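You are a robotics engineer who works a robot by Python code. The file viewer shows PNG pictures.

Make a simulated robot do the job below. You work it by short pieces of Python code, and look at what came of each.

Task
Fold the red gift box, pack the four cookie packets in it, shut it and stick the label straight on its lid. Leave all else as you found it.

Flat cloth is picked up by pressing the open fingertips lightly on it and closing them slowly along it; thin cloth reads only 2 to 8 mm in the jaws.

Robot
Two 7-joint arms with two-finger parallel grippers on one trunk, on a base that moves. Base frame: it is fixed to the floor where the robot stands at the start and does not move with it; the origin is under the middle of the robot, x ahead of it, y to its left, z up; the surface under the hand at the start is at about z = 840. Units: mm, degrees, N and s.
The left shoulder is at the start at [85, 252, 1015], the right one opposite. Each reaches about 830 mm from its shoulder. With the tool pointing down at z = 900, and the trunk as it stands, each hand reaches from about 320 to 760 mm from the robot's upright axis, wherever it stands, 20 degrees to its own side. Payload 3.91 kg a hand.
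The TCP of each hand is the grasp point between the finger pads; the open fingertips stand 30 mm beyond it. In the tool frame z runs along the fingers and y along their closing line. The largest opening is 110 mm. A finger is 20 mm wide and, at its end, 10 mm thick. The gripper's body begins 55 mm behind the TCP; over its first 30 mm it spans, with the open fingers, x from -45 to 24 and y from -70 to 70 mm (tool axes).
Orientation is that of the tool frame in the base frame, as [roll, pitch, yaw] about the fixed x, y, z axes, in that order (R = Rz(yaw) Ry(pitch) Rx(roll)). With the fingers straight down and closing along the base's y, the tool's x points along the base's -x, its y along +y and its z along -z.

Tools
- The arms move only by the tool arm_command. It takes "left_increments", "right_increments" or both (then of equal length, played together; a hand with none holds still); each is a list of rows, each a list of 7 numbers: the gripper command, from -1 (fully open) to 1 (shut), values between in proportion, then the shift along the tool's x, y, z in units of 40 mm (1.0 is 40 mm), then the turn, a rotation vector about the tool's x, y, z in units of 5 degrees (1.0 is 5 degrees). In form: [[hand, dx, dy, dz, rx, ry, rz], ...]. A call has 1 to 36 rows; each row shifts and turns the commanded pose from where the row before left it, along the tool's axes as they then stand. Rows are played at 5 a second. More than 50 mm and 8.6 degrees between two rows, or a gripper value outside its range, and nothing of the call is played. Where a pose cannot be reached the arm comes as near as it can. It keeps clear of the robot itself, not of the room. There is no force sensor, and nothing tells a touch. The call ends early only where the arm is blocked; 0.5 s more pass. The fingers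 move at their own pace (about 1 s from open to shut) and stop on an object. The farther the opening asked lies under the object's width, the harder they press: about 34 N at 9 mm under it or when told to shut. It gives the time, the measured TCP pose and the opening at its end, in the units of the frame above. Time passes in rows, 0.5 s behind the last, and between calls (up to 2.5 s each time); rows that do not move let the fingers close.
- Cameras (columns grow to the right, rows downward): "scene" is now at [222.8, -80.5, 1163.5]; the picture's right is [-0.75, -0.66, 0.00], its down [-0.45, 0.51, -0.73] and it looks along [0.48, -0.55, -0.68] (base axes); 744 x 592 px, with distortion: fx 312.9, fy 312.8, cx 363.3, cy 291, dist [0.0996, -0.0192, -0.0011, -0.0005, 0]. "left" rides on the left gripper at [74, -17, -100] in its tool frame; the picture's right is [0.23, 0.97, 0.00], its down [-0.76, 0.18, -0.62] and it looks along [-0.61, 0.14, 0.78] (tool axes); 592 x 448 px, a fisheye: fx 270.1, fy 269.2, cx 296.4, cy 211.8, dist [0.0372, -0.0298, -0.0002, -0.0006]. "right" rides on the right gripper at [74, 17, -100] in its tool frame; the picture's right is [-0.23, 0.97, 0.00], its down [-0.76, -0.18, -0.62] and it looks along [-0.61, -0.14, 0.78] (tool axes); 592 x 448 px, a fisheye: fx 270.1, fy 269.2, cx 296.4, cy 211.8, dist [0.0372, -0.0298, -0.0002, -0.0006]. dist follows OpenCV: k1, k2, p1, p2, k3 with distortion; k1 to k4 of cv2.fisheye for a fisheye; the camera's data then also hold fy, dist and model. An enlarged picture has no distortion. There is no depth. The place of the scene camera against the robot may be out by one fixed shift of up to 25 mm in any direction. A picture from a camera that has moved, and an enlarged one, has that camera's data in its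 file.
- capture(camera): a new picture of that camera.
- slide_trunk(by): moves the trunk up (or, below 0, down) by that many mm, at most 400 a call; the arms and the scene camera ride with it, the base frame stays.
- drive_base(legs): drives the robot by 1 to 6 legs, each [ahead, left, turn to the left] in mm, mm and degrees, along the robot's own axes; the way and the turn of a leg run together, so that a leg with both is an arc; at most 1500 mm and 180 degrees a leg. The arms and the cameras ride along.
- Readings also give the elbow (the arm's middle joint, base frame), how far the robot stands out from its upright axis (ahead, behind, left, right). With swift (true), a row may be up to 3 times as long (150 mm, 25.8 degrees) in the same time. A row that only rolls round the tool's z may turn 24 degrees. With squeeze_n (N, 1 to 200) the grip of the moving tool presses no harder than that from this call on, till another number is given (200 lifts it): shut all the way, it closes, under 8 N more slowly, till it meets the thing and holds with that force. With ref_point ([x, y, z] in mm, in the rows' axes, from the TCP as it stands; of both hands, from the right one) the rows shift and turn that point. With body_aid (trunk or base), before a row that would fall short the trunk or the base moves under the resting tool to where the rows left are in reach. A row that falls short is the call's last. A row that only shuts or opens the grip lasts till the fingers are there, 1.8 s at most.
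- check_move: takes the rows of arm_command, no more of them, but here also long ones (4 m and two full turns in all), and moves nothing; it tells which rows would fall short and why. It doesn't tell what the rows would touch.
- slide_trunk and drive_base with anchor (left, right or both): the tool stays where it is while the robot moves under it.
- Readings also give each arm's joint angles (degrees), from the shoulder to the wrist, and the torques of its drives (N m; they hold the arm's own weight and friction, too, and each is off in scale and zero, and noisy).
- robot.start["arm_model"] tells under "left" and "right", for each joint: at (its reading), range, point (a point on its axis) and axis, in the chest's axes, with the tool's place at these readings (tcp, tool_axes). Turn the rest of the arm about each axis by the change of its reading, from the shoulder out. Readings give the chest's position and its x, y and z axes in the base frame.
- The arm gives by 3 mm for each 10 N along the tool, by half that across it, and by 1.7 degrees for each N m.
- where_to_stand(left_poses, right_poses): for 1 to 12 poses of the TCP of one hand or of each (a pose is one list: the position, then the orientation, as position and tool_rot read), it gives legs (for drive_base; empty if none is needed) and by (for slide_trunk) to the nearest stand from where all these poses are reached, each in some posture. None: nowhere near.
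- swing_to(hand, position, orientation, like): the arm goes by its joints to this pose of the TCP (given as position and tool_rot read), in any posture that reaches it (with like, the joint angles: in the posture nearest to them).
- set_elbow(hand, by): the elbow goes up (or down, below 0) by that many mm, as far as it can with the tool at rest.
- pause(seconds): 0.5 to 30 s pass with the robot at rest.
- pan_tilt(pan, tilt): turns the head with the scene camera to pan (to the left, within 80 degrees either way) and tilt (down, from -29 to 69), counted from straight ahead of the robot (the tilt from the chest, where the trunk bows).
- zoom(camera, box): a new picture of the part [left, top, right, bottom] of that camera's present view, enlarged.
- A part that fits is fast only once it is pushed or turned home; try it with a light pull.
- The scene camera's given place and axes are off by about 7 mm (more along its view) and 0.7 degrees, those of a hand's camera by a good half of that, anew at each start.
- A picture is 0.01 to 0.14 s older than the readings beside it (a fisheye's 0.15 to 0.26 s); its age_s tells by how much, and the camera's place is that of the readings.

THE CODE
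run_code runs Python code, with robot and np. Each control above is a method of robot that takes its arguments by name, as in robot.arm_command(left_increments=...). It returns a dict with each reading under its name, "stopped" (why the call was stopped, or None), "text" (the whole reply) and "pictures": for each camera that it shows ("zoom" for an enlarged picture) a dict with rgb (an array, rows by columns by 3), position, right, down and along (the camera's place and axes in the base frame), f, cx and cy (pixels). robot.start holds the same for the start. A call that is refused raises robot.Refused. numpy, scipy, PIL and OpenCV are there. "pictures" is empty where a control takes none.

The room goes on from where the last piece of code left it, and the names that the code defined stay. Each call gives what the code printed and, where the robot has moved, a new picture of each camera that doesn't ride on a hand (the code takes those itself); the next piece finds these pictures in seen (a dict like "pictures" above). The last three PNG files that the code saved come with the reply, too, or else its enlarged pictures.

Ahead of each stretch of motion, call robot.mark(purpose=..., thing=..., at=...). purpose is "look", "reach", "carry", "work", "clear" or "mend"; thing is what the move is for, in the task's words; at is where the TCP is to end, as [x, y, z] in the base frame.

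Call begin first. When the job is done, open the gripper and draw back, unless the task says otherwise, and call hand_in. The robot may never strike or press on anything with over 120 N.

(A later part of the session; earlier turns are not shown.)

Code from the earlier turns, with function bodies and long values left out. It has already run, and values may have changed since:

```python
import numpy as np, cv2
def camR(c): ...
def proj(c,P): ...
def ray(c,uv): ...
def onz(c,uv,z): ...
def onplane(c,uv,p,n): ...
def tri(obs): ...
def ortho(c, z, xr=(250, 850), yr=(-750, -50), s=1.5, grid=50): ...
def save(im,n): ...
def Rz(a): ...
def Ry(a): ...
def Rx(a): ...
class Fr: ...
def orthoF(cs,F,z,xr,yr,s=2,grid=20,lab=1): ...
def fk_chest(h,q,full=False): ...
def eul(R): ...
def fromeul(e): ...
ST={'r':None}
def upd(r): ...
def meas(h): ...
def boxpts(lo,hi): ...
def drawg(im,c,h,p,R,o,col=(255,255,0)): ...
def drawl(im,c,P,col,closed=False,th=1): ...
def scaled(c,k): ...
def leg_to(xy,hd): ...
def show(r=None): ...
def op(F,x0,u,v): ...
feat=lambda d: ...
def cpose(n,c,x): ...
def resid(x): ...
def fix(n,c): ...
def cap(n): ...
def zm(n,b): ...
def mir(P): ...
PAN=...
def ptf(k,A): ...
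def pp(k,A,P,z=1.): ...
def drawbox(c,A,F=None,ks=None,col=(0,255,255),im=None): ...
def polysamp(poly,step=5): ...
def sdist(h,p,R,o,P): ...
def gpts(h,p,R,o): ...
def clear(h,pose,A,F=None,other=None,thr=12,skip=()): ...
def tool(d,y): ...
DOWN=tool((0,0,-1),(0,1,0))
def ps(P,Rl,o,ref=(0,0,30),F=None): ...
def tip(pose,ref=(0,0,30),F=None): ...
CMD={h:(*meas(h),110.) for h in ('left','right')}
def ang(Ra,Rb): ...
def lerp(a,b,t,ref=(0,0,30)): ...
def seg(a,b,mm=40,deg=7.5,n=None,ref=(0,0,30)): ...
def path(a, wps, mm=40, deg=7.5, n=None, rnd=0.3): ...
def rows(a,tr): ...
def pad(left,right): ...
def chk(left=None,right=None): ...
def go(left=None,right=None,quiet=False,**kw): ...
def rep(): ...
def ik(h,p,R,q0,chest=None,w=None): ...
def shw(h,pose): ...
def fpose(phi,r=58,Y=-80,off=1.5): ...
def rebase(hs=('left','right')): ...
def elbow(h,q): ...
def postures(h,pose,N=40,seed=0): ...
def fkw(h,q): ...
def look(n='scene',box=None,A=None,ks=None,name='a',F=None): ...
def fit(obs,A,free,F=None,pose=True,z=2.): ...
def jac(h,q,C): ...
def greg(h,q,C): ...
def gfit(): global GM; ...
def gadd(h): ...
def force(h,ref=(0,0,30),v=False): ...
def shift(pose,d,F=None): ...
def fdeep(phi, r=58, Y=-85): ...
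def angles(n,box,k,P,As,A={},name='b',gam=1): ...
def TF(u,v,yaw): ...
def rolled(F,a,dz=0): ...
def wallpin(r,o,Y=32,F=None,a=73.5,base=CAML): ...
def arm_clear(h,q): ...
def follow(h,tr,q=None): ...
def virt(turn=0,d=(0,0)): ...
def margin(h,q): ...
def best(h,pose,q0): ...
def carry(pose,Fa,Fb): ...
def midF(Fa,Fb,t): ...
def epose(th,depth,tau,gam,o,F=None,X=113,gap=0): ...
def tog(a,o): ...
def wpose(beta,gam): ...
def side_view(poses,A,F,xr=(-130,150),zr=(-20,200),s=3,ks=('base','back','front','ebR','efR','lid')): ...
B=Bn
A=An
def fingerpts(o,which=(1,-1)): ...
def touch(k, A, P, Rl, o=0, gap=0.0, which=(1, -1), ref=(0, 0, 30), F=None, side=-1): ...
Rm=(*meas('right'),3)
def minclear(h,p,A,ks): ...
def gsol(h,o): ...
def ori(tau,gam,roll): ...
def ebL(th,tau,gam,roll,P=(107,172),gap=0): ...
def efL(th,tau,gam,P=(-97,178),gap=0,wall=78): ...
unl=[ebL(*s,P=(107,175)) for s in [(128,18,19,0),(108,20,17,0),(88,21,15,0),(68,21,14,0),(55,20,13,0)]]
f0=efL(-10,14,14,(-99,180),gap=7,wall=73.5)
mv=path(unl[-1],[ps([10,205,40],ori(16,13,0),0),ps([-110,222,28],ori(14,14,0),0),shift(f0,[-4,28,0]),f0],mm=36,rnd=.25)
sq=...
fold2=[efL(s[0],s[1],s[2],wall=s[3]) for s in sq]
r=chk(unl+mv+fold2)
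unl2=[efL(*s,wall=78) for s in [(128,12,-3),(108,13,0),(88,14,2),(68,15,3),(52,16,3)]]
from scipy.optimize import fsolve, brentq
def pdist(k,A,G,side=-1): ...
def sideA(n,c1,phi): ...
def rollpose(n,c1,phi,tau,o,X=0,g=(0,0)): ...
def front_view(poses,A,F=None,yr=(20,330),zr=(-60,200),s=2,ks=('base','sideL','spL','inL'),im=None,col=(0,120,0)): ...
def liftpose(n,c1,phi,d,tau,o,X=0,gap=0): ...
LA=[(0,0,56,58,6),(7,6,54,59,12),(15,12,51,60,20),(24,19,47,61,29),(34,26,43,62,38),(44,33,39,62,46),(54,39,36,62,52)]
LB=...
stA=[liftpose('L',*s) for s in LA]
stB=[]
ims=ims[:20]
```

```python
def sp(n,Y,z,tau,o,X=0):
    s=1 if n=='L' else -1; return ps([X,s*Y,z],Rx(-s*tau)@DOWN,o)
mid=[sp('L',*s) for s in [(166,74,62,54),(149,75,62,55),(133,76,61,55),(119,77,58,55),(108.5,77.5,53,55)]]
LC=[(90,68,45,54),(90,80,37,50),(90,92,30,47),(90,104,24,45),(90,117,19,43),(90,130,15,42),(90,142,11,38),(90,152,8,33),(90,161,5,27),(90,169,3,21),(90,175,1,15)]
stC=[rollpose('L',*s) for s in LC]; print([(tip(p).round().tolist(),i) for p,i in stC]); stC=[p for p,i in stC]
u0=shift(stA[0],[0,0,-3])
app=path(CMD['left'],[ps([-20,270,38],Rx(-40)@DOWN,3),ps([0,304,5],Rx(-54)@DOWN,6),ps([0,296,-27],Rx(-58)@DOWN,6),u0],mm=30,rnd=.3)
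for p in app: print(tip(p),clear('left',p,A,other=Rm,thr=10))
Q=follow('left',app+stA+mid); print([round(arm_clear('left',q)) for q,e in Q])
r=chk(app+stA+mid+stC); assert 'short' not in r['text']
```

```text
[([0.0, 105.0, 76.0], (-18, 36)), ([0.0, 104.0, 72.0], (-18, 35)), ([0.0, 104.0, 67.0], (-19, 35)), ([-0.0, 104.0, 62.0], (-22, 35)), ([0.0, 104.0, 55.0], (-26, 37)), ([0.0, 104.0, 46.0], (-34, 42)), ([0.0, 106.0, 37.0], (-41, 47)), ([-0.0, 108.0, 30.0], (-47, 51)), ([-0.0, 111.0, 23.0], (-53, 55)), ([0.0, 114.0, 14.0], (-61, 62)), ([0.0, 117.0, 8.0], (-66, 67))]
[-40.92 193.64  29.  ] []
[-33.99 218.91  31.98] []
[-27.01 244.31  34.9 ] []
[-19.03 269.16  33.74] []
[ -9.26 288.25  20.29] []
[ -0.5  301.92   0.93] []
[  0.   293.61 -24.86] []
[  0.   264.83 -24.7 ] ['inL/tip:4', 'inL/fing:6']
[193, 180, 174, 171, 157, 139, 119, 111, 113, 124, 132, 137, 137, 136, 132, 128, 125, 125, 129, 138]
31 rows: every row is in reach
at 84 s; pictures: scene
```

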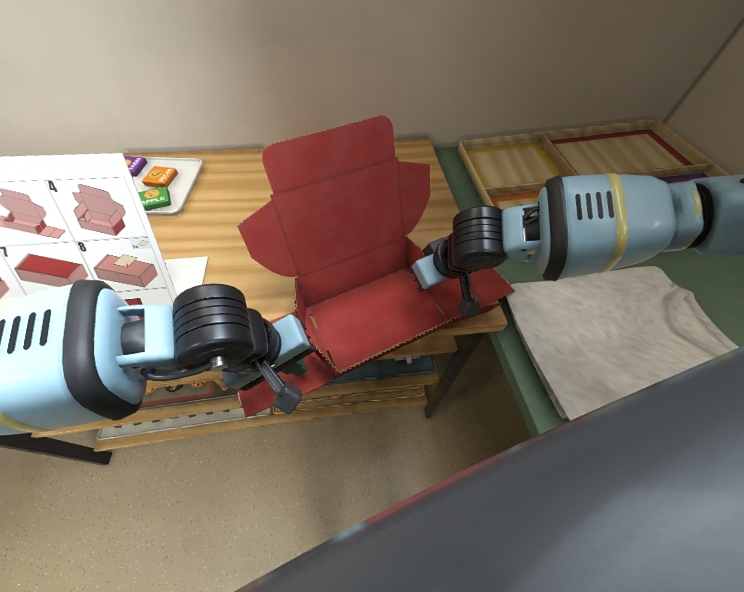

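```python
robot.mark(purpose='reach',thing='red gift box: left side panel',at=u0[0].tolist())
go(app,[CMD['right']],quiet=True)
robot.mark(purpose='work',thing='red gift box: fold up the left side',at=mid[-1][0].tolist())
go(stA[1:],[CMD['right']]); print(force('left'))
a=sideA('L',54,39); a['ebR']=90
c=look('scene',[180,200,460,424],a,name='a'); c3=look('left',None,a,['efL','sideL','ebL','inL'],name='c')
```

```text
left tip [ -1.11 185.39  71.51] err [-1.06  1.97 -1.28] rot err 0.2 open 51.7 q [70.0, 43.0, -86.0, 106.0, -72.0, 26.0, -144.0] elbow [-423.  534.  247.]
right tip [  22.58 -119.07    5.54] err [-1.45  0.16 18.38] rot err 0.9 open 2.7 q [81.0, 61.0, -96.0, 114.0, 48.0, -58.0, 60.0] elbow [-212. -432.  318.]
[ 0.83 -7.08 -3.76]
at 88 s; pictures: scene, a.png, c.png
```

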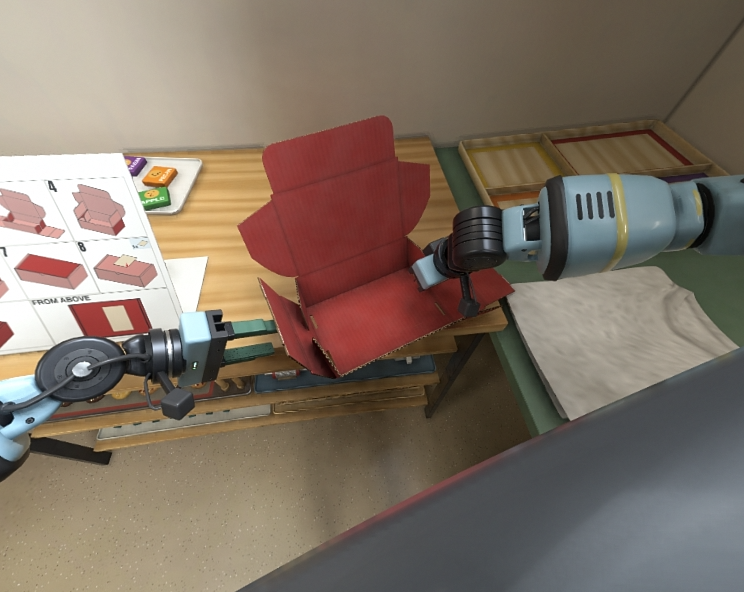

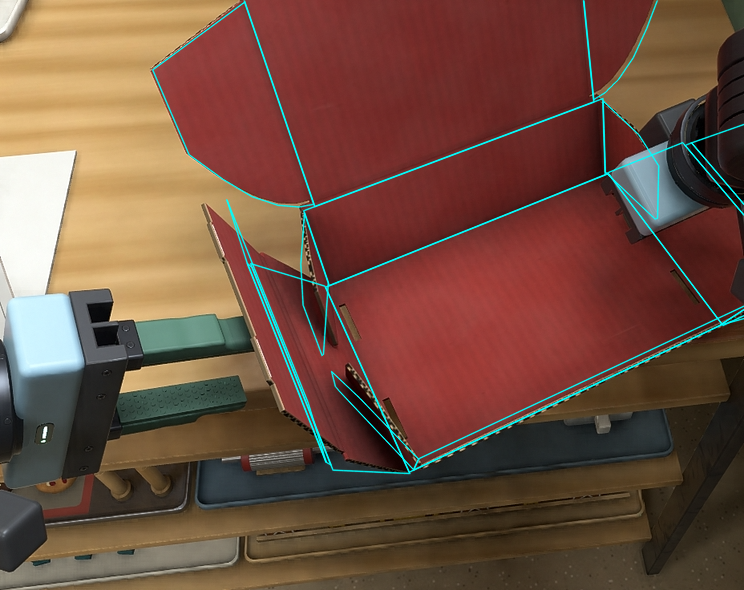

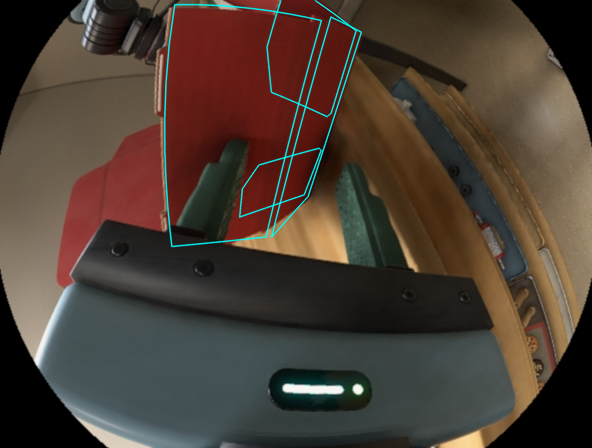

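```python
go(mid,[CMD['right']]); print(force('left'))
a=sideA('L',90,54)
c=look('scene',[220,200,460,392],a,name='a'); c3=look('left',None,a,['efL','sideL','ebL','inL','front'],name='c'); c4=look('right',[380,0,592,260],a,['efL','sideL','ebL','inL','front'],name='b')
```

```text
left tip [  0.46 110.09  78.09] err [0.33 1.62 0.55] rot err 0.3 open 55.1 q [85.0, 29.0, -98.0, 103.0, -95.0, 25.0, -109.0] elbow [-340.  486.  287.]
right tip [  22.68 -119.02    5.54] err [-1.35  0.15 18.38] rot err 0.9 open 2.7 q [81.0, 61.0, -96.0, 114.0, 48.0, -58.0, 60.0] elbow [-212. -432.  318.]
[ 0.51 -4.43 -1.43]
at 90 s; pictures: scene, a.png, c.png, b.png
```

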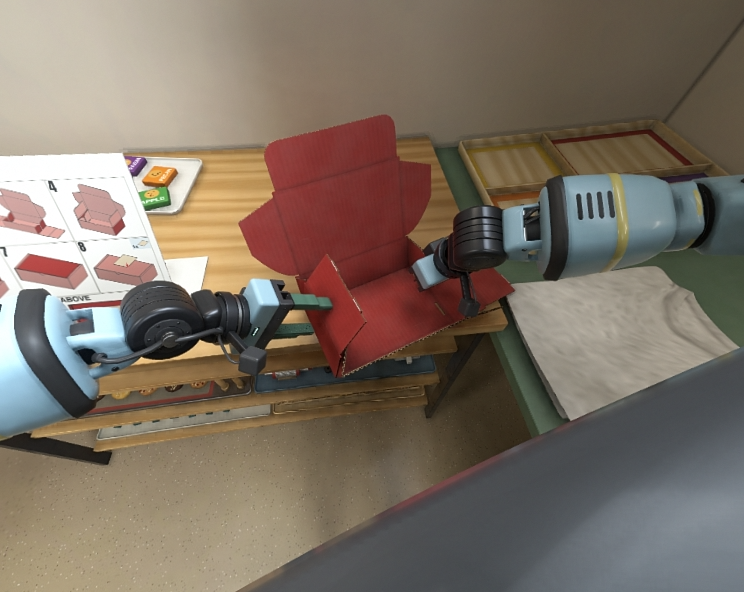

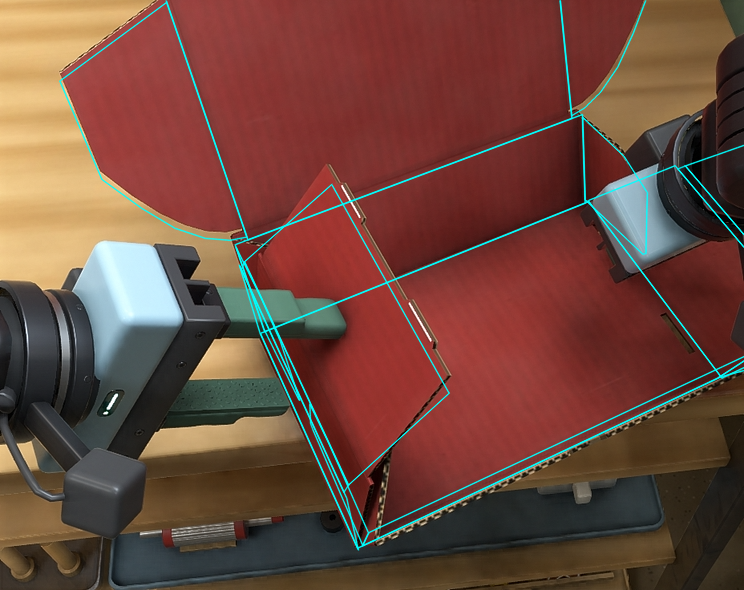

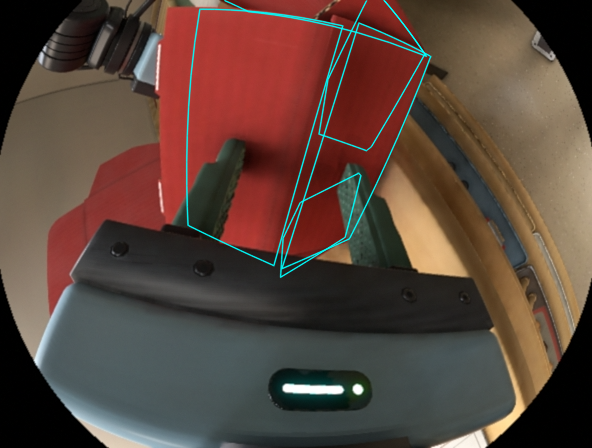

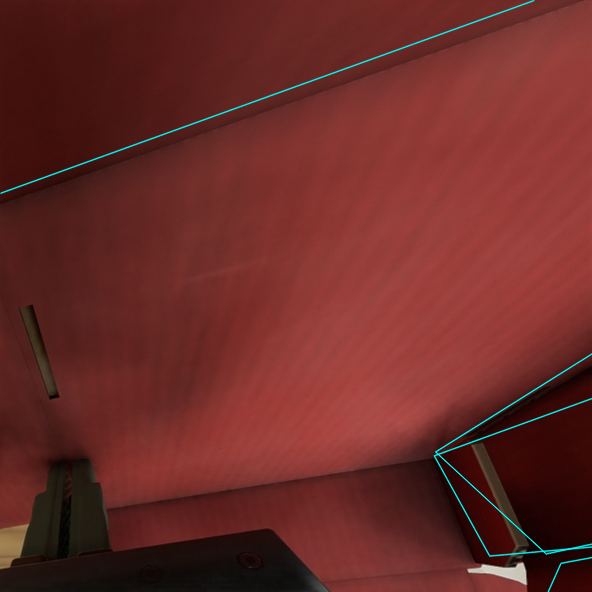

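```python
z1=zm('scene',[300,305,400,385]); save(drawbox(z1,a,ks=['base']),'a')
z2=zm('scene',[270,240,370,320]); save(drawbox(z2,a,ks=['base']),'b')
z3=zm('right',[440,60,592,260]); im=(np.clip((z3['rgb']/255.)**.6,0,1)*255).astype(np.uint8); save(drawbox(z3,a,ks=['base'],im=im),'c')
```

```text
at 90 s; pictures: a.png, b.png, c.png
```

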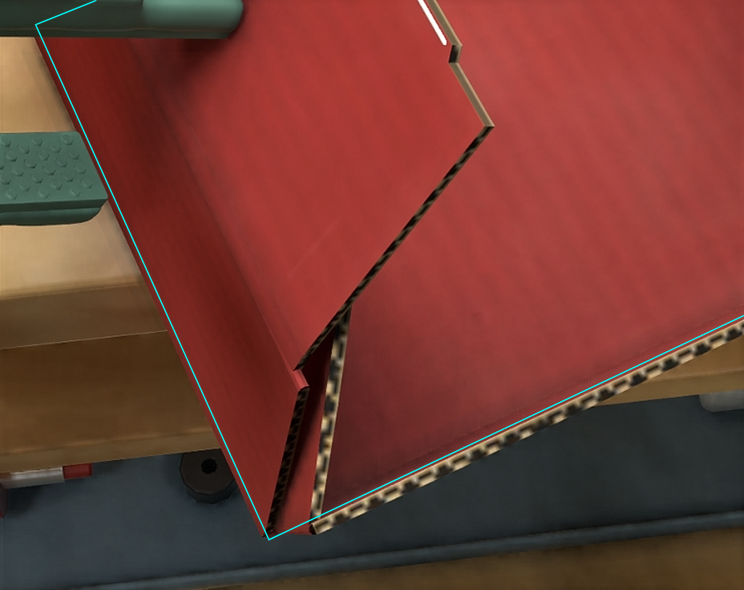

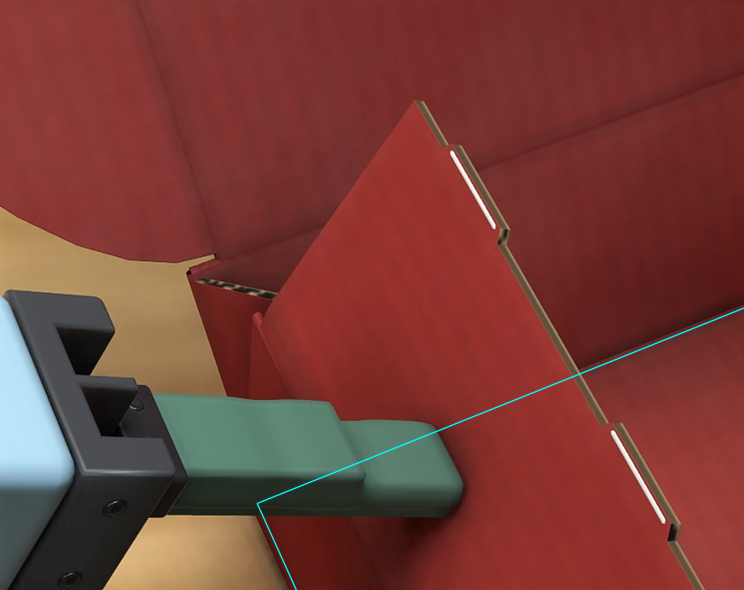

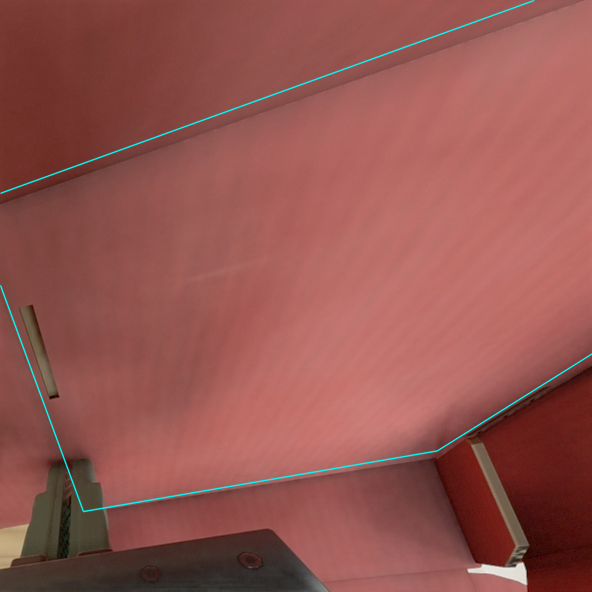

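```python
obs=[(z1,'inL',(-73,274),(486,125),-.35),(z2,'inL',(73,274),(416,101),-.35),(z1,'sideL',(-80,196.5),(304,389),1),(z2,'sideL',(80,196.5),(257,318),1),(z1,'front',(-152,120),(314,527),1),
(z1,'efL',((-150,120),(-146.5,169)),(344,320),1),(z2,'ebL',((150,120),(146.5,169)),(270,295),1),(z2,'back',(152,120),(191,272),1),(z3,'ebL',(134,194.5),(519,546),1),(z3,'ebL',(85,194.5),(477,443),1),(c3,'inL',(-73,274),(167,7),-.35),(z1,'inL',(-76.5,203),(297,368),-.35)]
_,an=fit(obs,sideA('L',100,36),['sideL','spL','inL','front','efL','ebL','back'],pose=False)
save(drawbox(z1,an),'a'); save(front_view([('left',(*meas('left'),55))],an,s=3,yr=(20,220),zr=(-10,160),ks=('base','sideL','spL','inL','efL','ebL')),'b')
r=ST['r']; print(r['left_joint torques'], greg('left',r['left_joint angles'],np.array(r['chest axes']).T)@GM)
```

```text
fit: T pos [-83.22 -34.36   0.  ] yaw 19.6 {'front': 68.7, 'efL': 124.6, 'efR': -9.0, 'ebR': 90.0, 'back': 67.1, 'lid': -6.2, 'tuck': 0.0, 'ebL': 129.4, 'sideL': 101.2, 'spL': 12.3, 'inL': 13.7} rms 0.82 max 2.7
[17.53, 0.24, 5.32, 2.11, 0.31, -1.39, -0.32] [17.34  0.77  6.5   1.85  0.19 -0.74  0.07]
at 90 s; pictures: a.png, b.png
```

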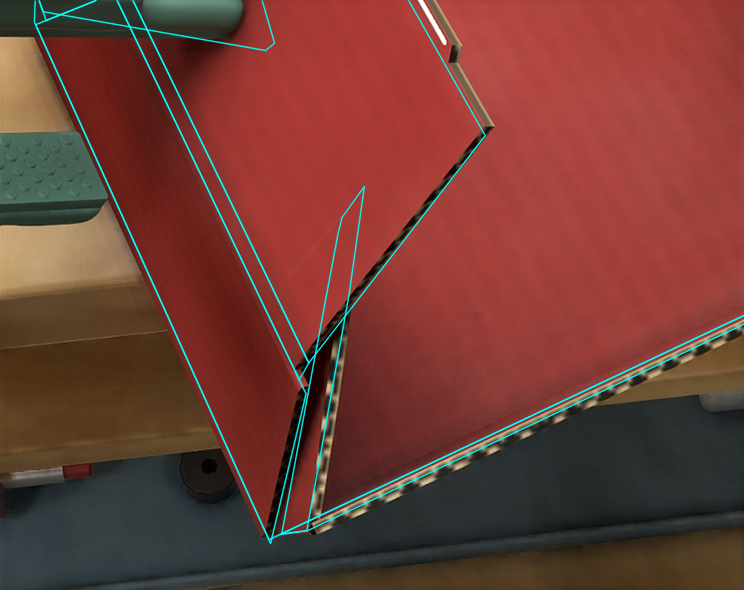

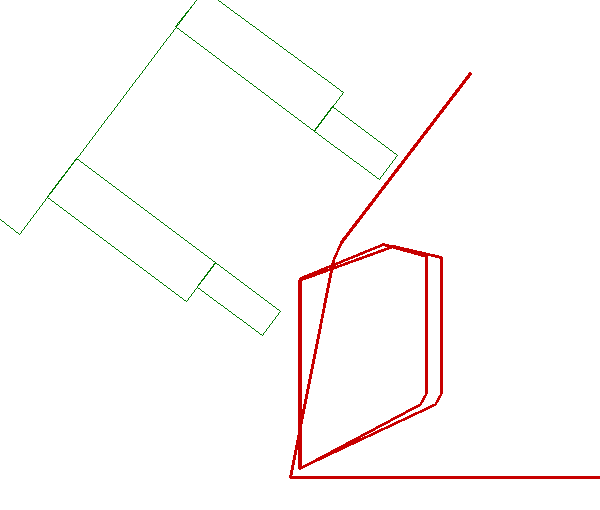

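```python
def roll2(n,c1,phi,tau,d=57,o=None,X=0,gap=.5):
    s=1 if n=='L' else -1; a=sideA(n,c1,phi); Rl=Rx(-s*tau)@DOWN
    def mk(o): return touch('in'+n,a,(X,s*(203+d)),Rl,o,which=(-s,),ref=(0,-s*o/2,30))
    def f(o):
        p=mk(o); G=B.l(fingerpts(o,(s,))@p[1].T+p[0]); return (s*G[:,1]).min()-124.4-gap
    if o is None: o=brentq(f,9,110,xtol=.1)
    return mk(o)
def corners(n,p): s=1 if n=='L' else -1; return tip(p,(0,-s*p[2]/2,30))[1:].round(),tip(p,(0,s*p[2]/2,30))[1:].round()
bk=roll2('L',83,22,66,o=80); print(corners('L',bk))
RS=[(88,27,66,82),(90,36,61,None),(90,47,54,None),(90,58,46,None),(90,69,38.5,None),(90,80,31,None),(90,91,24,None),(90,102,18,None),(90,113,13,None),(90,124,9,None),(90,135,6,None),(90,146,4,None),(90,156,2,None),(90,165,1,None),(90,172,0,None)]
stC=[roll2('L',s[0],s[1],s[2],o=s[3]) for s in RS]
for s,p in zip(RS,stC): print(s,round(p[2]),corners('L',p),clear('left',p,sideA('L',*s[:2]),other=Rm,thr=5,skip=('sideL','inL','ebL','efL')))
tl=seg(CMD['left'],bk,n=5)
r=chk(tl+stC); assert 'short' not in r['text']
robot.mark(purpose='work',thing='red gift box: roll the left inner panel over',at=stC[-1][0].tolist())
go(tl+stC[:3],[CMD['right']]); print(force('left'))
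a=sideA('L',90,47)
c=look('scene',[220,110,540,400],a,name='a'); z1=look('scene',[280,250,410,385],a,['sideL','inL','efL','ebL','front'],name='b'); z3=look('right',[440,60,592,260],a,['ebL','back','base'],name='c')
```

```text
(array([119., 136.]), array([152.,  63.]))
(88, 27, 66, 82) 82 (array([101., 133.]), array([135.,  58.])) []
(90, 36, 61, None) 75 (array([ 89., 128.]), array([125.,  62.])) []
(90, 47, 54, None) 77 (array([ 80., 120.]), array([125.,  58.])) []
(90, 58, 46, None) 76 (array([ 72., 112.]), array([125.,  57.])) []
(90, 69, 38.5, None) 75 (array([ 67., 102.]), array([125.,  55.])) []
(90, 80, 31, None) 72 (array([63., 91.]), array([125.,  53.])) []
(90, 91, 24, None) 70 (array([61., 79.]), array([125.,  51.])) []
(90, 102, 18, None) 66 (array([62., 68.]), array([125.,  48.])) []
(90, 113, 13, None) 62 (array([65., 57.]), array([125.,  43.])) []
(90, 124, 9, None) 56 (array([69., 47.]), array([125.,  38.])) []
(90, 135, 6, None) 49 (array([76., 38.]), array([125.,  32.])) []
(90, 146, 4, None) 41 (array([84., 30.]), array([125.,  27.])) []
(90, 156, 2, None) 33 (array([92., 24.]), array([125.,  23.])) ['spL/fing:4']
(90, 165, 1, None) 24 (array([100.,  21.]), array([125.,  20.])) ['spL/fing:3']
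(90, 172, 0, None) 18 (array([107.,  19.]), array([125.,  19.])) ['spL/fing:2']
20 rows: every row is in reach
left tip [  0.33 103.19  89.77] err [0.31 0.92 0.59] rot err 0.2 open 79.3 q [88.0, 28.0, -102.0, 103.0, -93.0, 22.0, -108.0] elbow [-332.  481.  306.]
right tip [  22.79 -118.93    5.54] err [-1.24  0.24 18.38] rot err 0.9 open 2.7 q [81.0, 61.0, -96.0, 114.0, 48.0, -58.0, 60.0] elbow [-212. -432.  318.]
[-0.01 -3.32 -2.48]
at 92 s; pictures: scene, a.png, b.png, c.png
```

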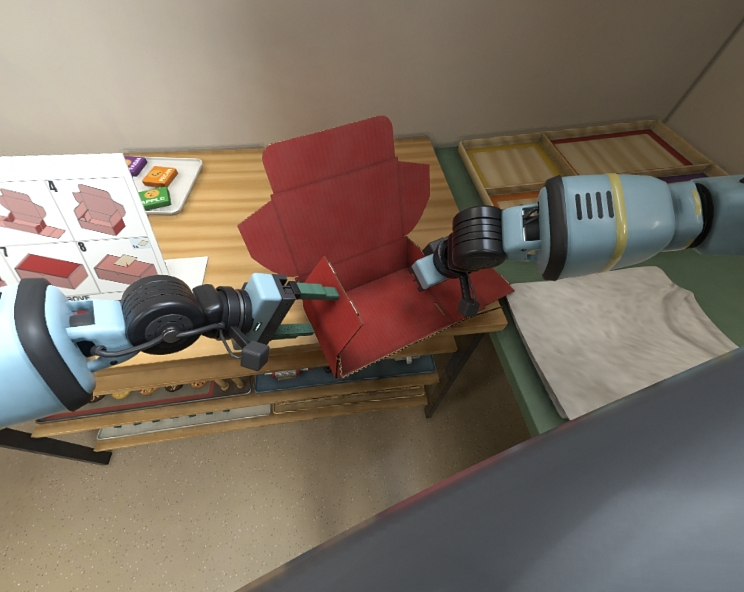

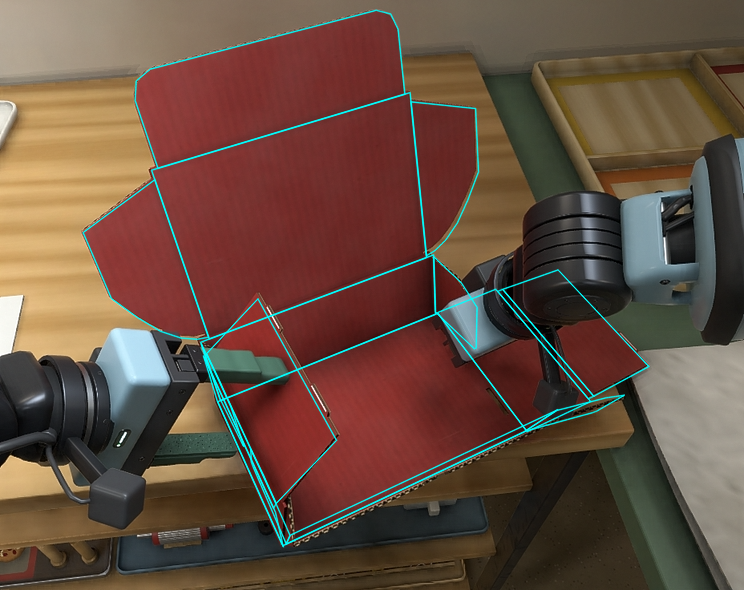

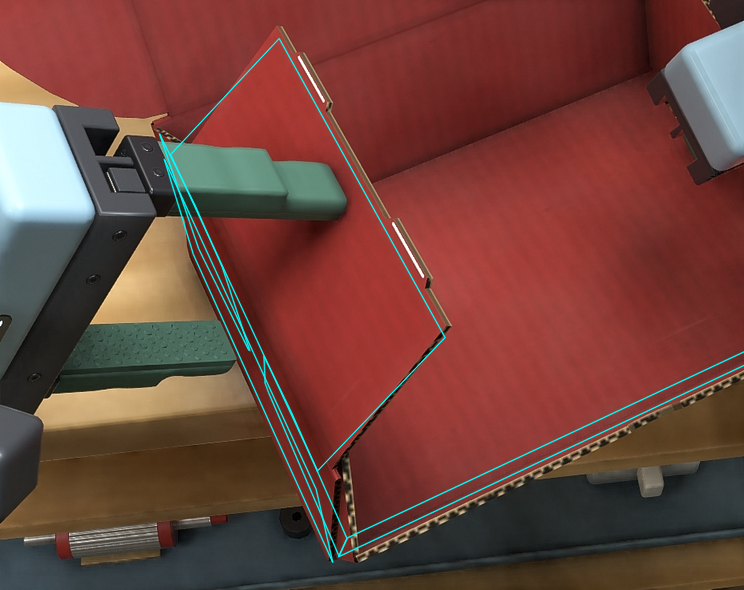

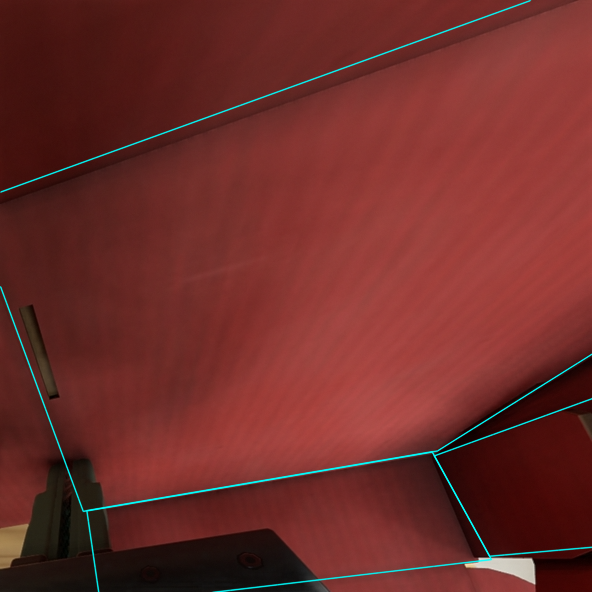

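```python
z2=zm('scene',[305,325,385,389]); z4=zm('scene',[280,250,350,306])
obs=[(z1,'inL',(-73,274),(446,326),-.35),(z1,'inL',(73,274),(279,26),-.35),(z1,'sideL',(-80,196.5),(338,479),1),(z1,'front',(-152,120),(356,559),1),
(z1,'efL',((-150,120),(-146.5,169)),(346,465),1),(z1,'ebL',((150,120),(146.5,169)),(178,139),1),(z1,'back',(152,120),(154,124),1),(z3,'ebL',(85,194.5),(583,417),1),(z1,'inL',(-76.5,203),(332,467),-.35)]
_,an=fit(obs,sideA('L',94,40),['sideL','spL','inL','front','efL','ebL','back'],pose=False)
save(drawbox(z2,an,ks=['sideL','front','efL']),'a'); save(drawbox(z4,an,ks=['sideL','back','ebL']),'c');  save(front_view([('left',(*meas('left'),79))],an,s=3,yr=(20,220),zr=(-10,160),ks=('base','sideL','spL','inL','efL','ebL')),'b')
```

```text
fit: T pos [-83.22 -34.36   0.  ] yaw 19.6 {'front': 67.3, 'efL': 108.0, 'efR': -9.0, 'ebR': 90.0, 'back': 68.8, 'lid': -6.2, 'tuck': 0.0, 'ebL': 110.9, 'sideL': 96.6, 'spL': 0.3, 'inL': 34.3} rms 0.44 max 1.3
at 92 s; pictures: a.png, c.png, b.png
```

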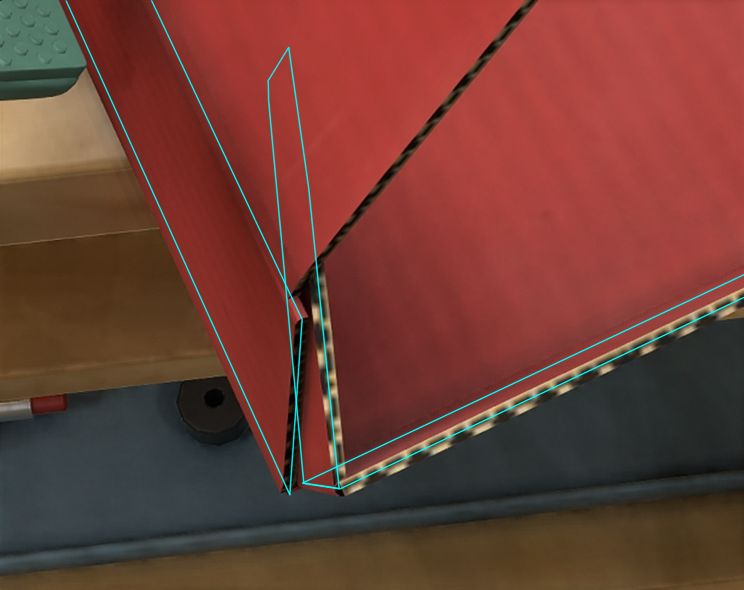

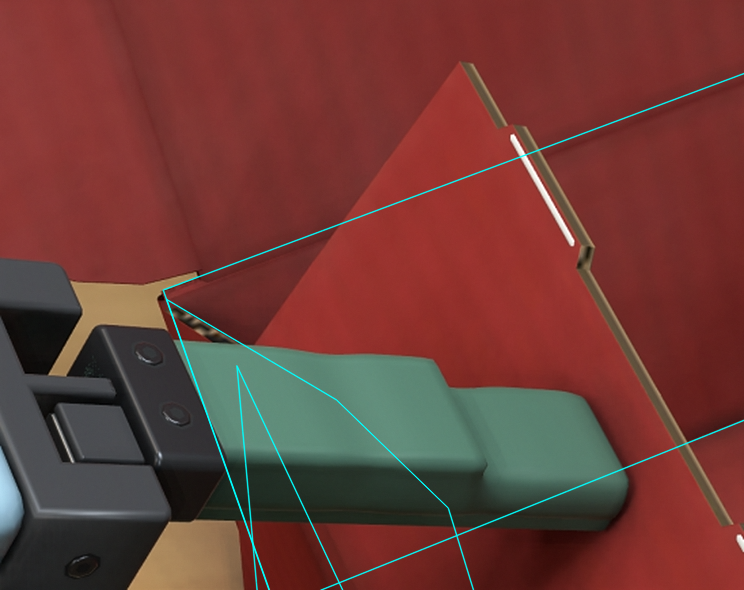

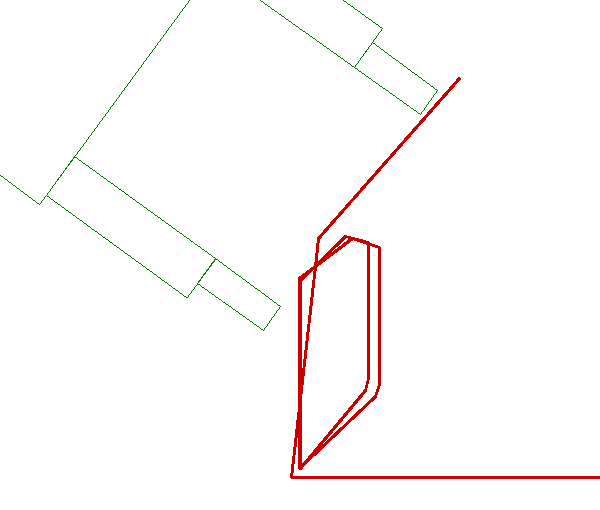

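```python
RS=[(48,53),(58,46),(68,39),(78,32)]
stC=[roll2('L',89.5,s[0],s[1],d=52,gap=1.0) for s in RS]
for s,p in zip(RS,stC): print(s,round(p[2]),corners('L',p))
go(stC,[CMD['right']]); print(force('left'))
a=sideA('L',90,78); a['front']=70
z1=look('scene',[280,250,410,385],a,['sideL','inL','efL','ebL','front'],name='b'); z3=look('right',[440,60,592,260],a,['ebL','back','base'],name='c'); c3=look('left',None,a,['sideL','inL','efL','front'],name='a')
```

```text
(48, 53) 69 (array([ 84., 117.]), array([125.,  61.]))
(58, 46) 69 (array([ 77., 109.]), array([125.,  60.]))
(68, 39) 68 (array([ 73., 101.]), array([125.,  58.]))
(78, 32) 66 (array([69., 92.]), array([125.,  57.]))
left tip [ 0.51 97.69 77.84] err [0.33 0.56 3.19] rot err 0.5 open 66.4 q [98.0, 18.0, -105.0, 99.0, -97.0, 42.0, -93.0] elbow [-290.  433.  351.]
right tip [  22.85 -118.83    5.46] err [-1.23  0.34 18.28] rot err 0.9 open 2.7 q [81.0, 61.0, -96.0, 114.0, 48.0, -58.0, 60.0] elbow [-212. -432.  318.]
[  2.22  -4.97 -13.07]
at 94 s; pictures: scene, b.png, c.png, a.png
```

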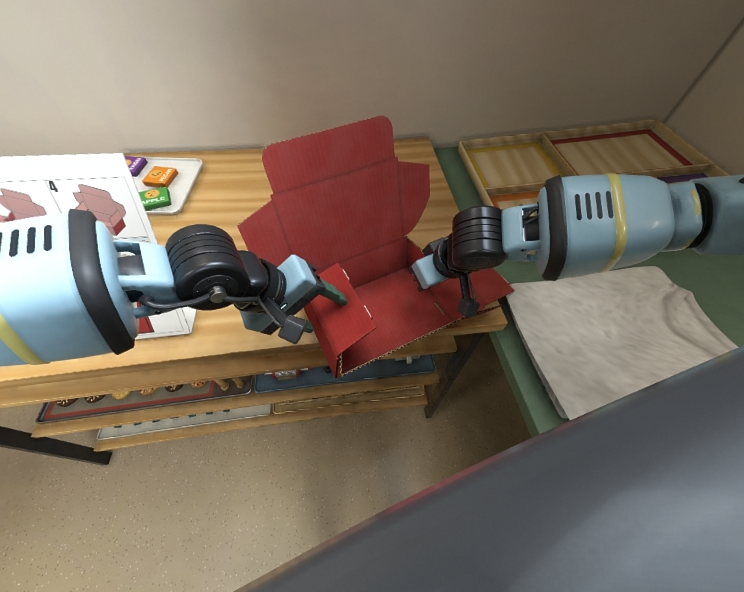

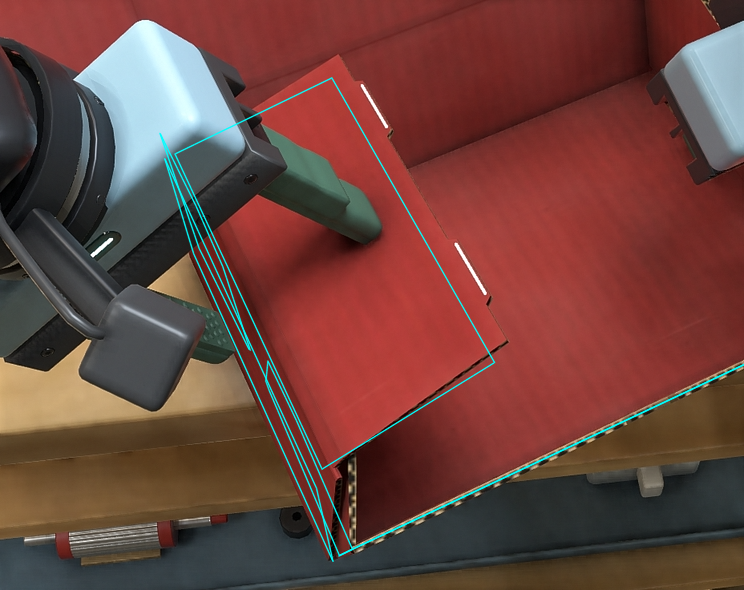

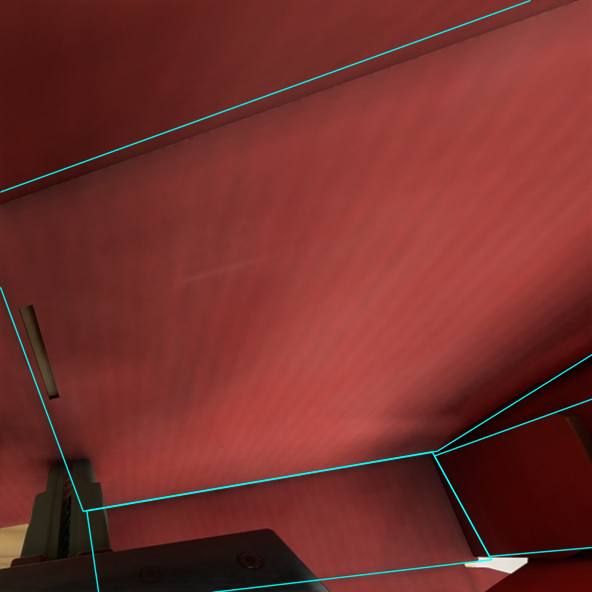

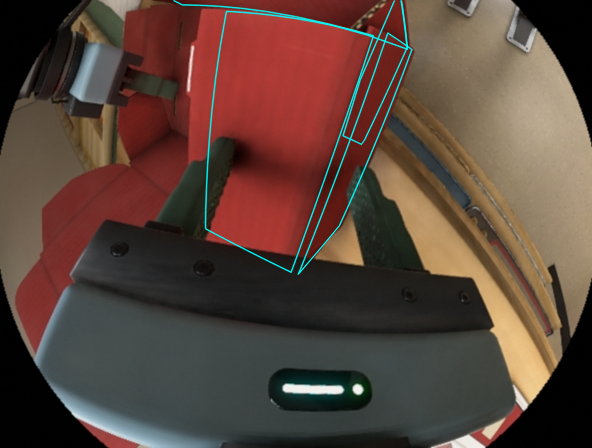

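```python
z2=zm('scene',[305,325,385,389])
obs=[(z1,'inL',(-73,274),(507,342),-.35),(z1,'inL',(73,274),(339,56),-.35),(z1,'sideL',(-80,196.5),(340,479),1),(z1,'front',(-152,120),(353,550),1),
(z1,'efL',((-150,120),(-146.5,169)),(353,465),1),(z3,'ebL',(85,194.5),(568,417),1),(z1,'inL',(-76.5,203),(334,465),-.35),(c3,'inL',(-73,274),(199,9),-.35)]
_,an=fit(obs,{**sideA('L',97,65),'back':73,'ebL':112,'efL':112},['sideL','spL','inL','front','efL','ebL','back'],pose=False)
save(drawbox(z2,an,ks=['sideL','front','efL','inL']),'a');  save(front_view([('left',(*meas('left'),66))],an,s=3,yr=(20,220),zr=(-10,160),ks=('base','sideL','spL','inL','efL','ebL')),'b')
z3=zm('right',[490,90,592,230]); im=(np.clip((z3['rgb']/255.)**.5,0,1)*255).astype(np.uint8); save(drawbox(z3,an,ks=['ebL','back'],im=im),'c'); print({k:v for k,v in z3.items() if k in('f','cx','cy')})
```

```text
fit: T pos [-83.22 -34.36   0.  ] yaw 19.6 {'front': 69.5, 'efL': 114.3, 'efR': -9.0, 'ebR': 90.0, 'back': 69.2, 'lid': -6.2, 'tuck': 0.0, 'ebL': 113.4, 'sideL': 97.0, 'spL': 13.3, 'inL': 48.9} rms 0.61 max 2.3
{'f': 261.4, 'cx': 31.3, 'cy': 560.4}
at 94 s; pictures: a.png, b.png, c.png
```

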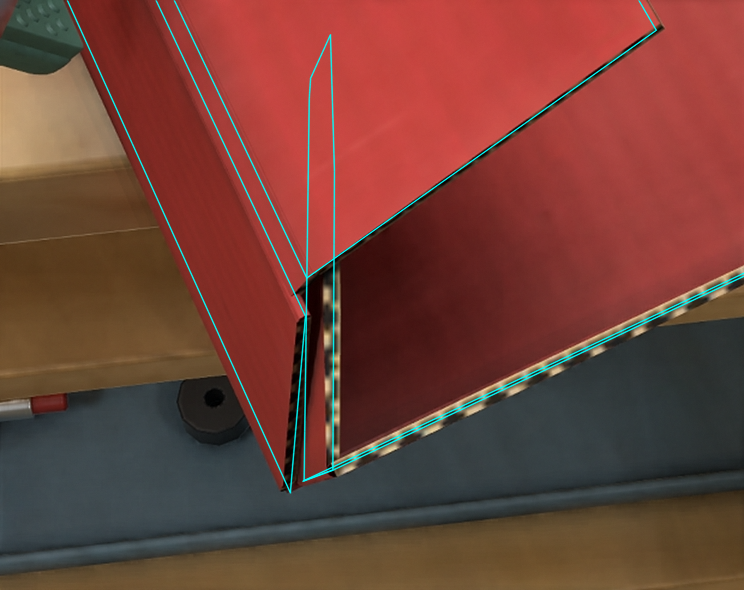

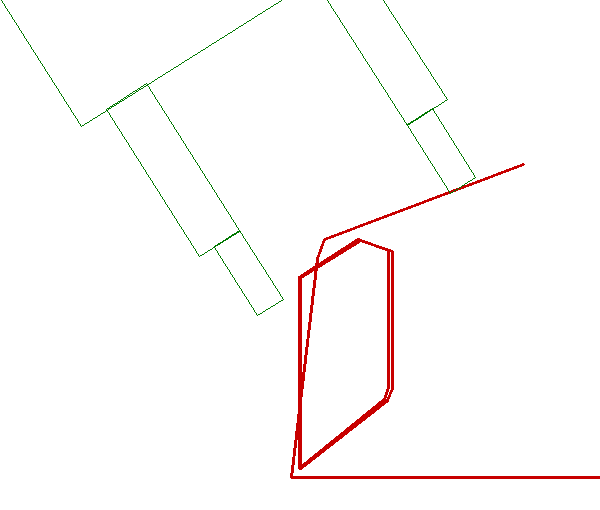

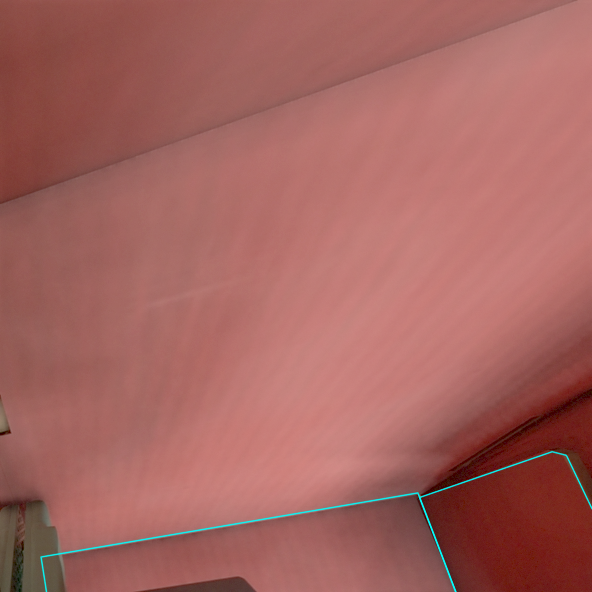

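```python
go(right=[tog(CMD['right'],10)]*2,squeeze_n=200); print(force('left'))
z1=look('scene',[220,110,540,400],an,name='b'); z3=look('right',[490,90,592,230],an,['ebL','back','base'],name='c')
```

```text
STOPPED clock: 94.4
left_position: [368.6, -267.6, 943.2]
left_tool_rot: [-147.7, 0.3, -175.5]
left_opening: 65.8
left_joint angles: [98.3, 17.8, -105.1, 99.8, -97.6, 42.1, -92.4]
left_joint torques: [17.4, 0.14, 4.41, 0.02, 0.18, -0.7, -0.3]
left_elbow: [298.0, 124.5, 1192.4]
right_position: [399.7, -498.5, 873.5]
right_tool_rot: [-179.9, 23.1, -174.2]
right_opening: 9.8
right_joint angles: [80.9, 61.5, -95.4, 114.3, 47.5, -58.5, 60.1]
right_joint torques: [13.58, 2.97, 4.87, 2.35, -0.12, 0.36, 0.03]
right_elbow: [145.4, -735.8, 1154.7]
right joints allow a turn about the tool's z of: [120.0, -250.0]
trunk travel left (down, up): [-486.0, 28.0]
robot x, y, heading: [-50.9, -206.4, 0.2]
stands out: [473.0, 280.0, 390.0, 600.0]
chest position: [-43.6, -203.0, 1236.4]
chest axes: [[0.9699, 0.0021, -0.2437], [-0.0022, 1.0, 0.0], [0.2437, 0.0006, 0.9699]]
head pan, tilt: [-22.0, 54.9]
stopped in row 1 (right hand): the arm was blocked; the commanded pose is now the measured one
Traceback (most recent call last):
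  File "code69", line 1, in <module>
    go(right=[tog(CMD['right'],10)]*2,squeeze_n=200); print(force('left'))
    ~~^^^^^^^^^^^^^^^^^^^^^^^^^^^^^^^^^^^^^^^^^^^^^^
  File "code18", line 84, in go
    if r['stopped']: print('STOPPED',r['text']); raise RuntimeError('stopped')
                                                 ^^^^^^^^^^^^^^^^^^^^^^^^^^^^^
RuntimeError: stopped
at 95 s; pictures: scene
```

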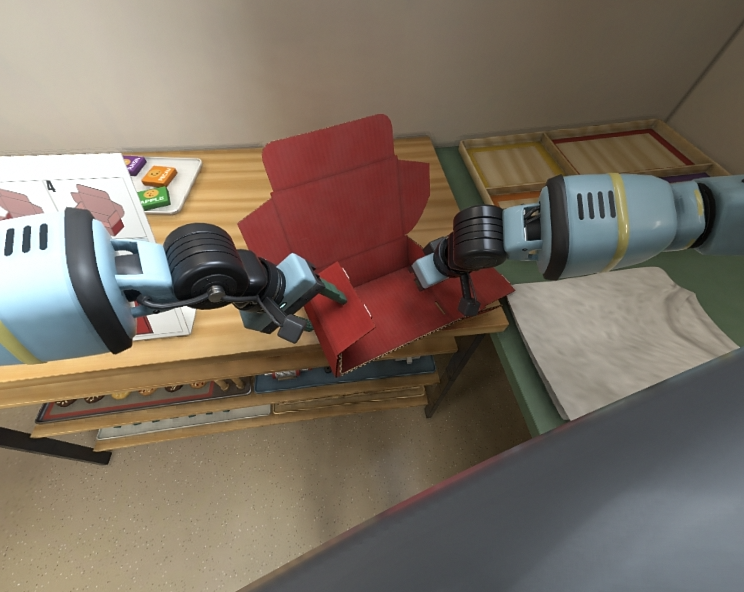

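```python
rep(); print('L',force('left'),'R',force('right'))
CMD['right']=(*meas('right'),10.)
z1=look('scene',[220,110,540,400],an,name='b'); z3=look('right',[490,90,592,230],an,['ebL','back','base'],name='c'); z2=look('scene',[305,325,385,389],an,['sideL','front','efL','inL'],name='a')
```

```text
left tip [ 4.46 96.27 77.24] err [ 4.33 -0.86  2.59] rot err 0.4 open 65.8 q [98.0, 18.0, -105.0, 100.0, -98.0, 42.0, -92.0] elbow [-287.  433.  352.]
right tip [  28.96 -120.12    5.31] err [ 4.79 -0.93 18.08] rot err 1.1 open 9.8 q [81.0, 62.0, -95.0, 114.0, 48.0, -58.0, 60.0] elbow [-210. -437.  314.]
L [ 0.74 -3.48 -5.78] R [-0.16  1.58 -0.36]
at 95 s; pictures: b.png, c.png, a.png
```

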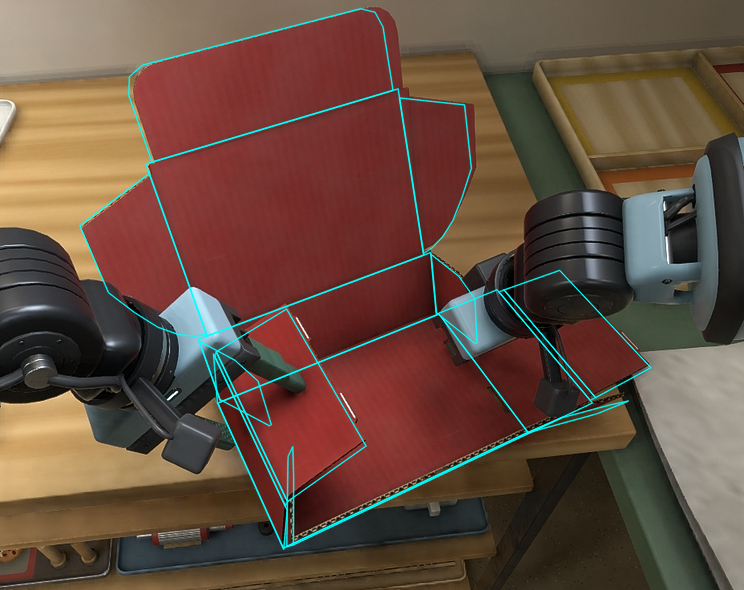

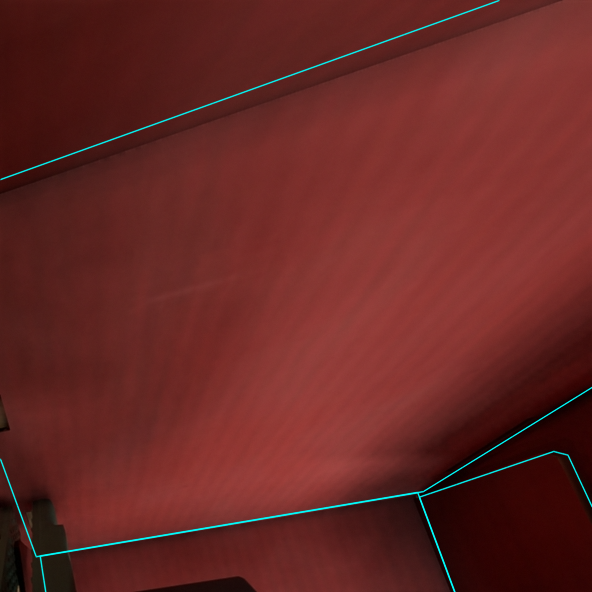

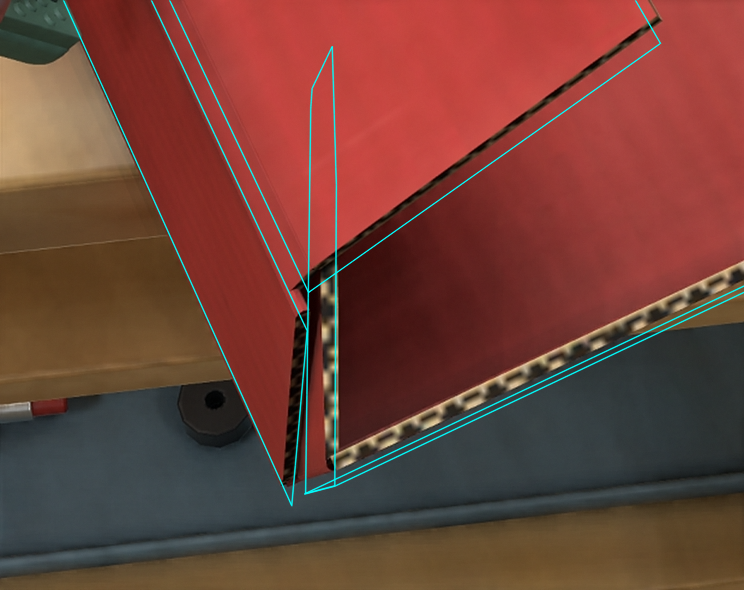

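```python
CMD['left']=(*meas('left'),66.)
B=Fr(B.w([3,-0.5,0]),B.a)
RS=[(84,28,52),(92,23,52),(100,19,52),(108,15,53)]
stC=[roll2('L',90.5,s[0],s[1],d=s[2],gap=.5) for s in RS]
for s,p in zip(RS,stC): print(s,round(p[2]),corners('L',p))
Rp=shift(CMD['right'],[-1,0,-10])
go([CMD['left']]*2+stC,seg(CMD['right'],Rp,n=2)); print('L',force('left'),'R',force('right'))
a=sideA('L',90,108); a['front']=80; a['back']=80
z1=look('scene',[220,110,540,400],a,name='b'); z3=look('right',[490,90,592,230],a,['ebL','back','base','inL'],name='c'); z2=look('scene',[305,315,405,395],a,['sideL','front','efL','inL'],name='a')
```

```text
(84, 28, 52) 66 (array([66., 86.]), array([125.,  54.]))
(92, 23, 52) 64 (array([66., 78.]), array([125.,  53.]))
(100, 19, 52) 62 (array([66., 70.]), array([125.,  50.]))
(108, 15, 53) 61 (array([66., 63.]), array([125.,  47.]))
left tip [ 0.59 93.64 77.98] err [ 0.28 -0.15 22.53] rot err 3.8 open 61.9 q [102.0, 9.0, -107.0, 92.0, -93.0, 55.0, -91.0] elbow [-266.  386.  374.]
right tip [  24.23 -119.14    6.39] err [-1.16  0.57 10.9 ] rot err 0.9 open 10.5 q [80.0, 61.0, -95.0, 114.0, 46.0, -57.0, 60.0] elbow [-213. -436.  315.]
L [ -0.72  -4.87 -51.4 ] R [ -3.74   4.43 -17.27]
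at 97 s; pictures: scene, b.png, c.png, a.png
```

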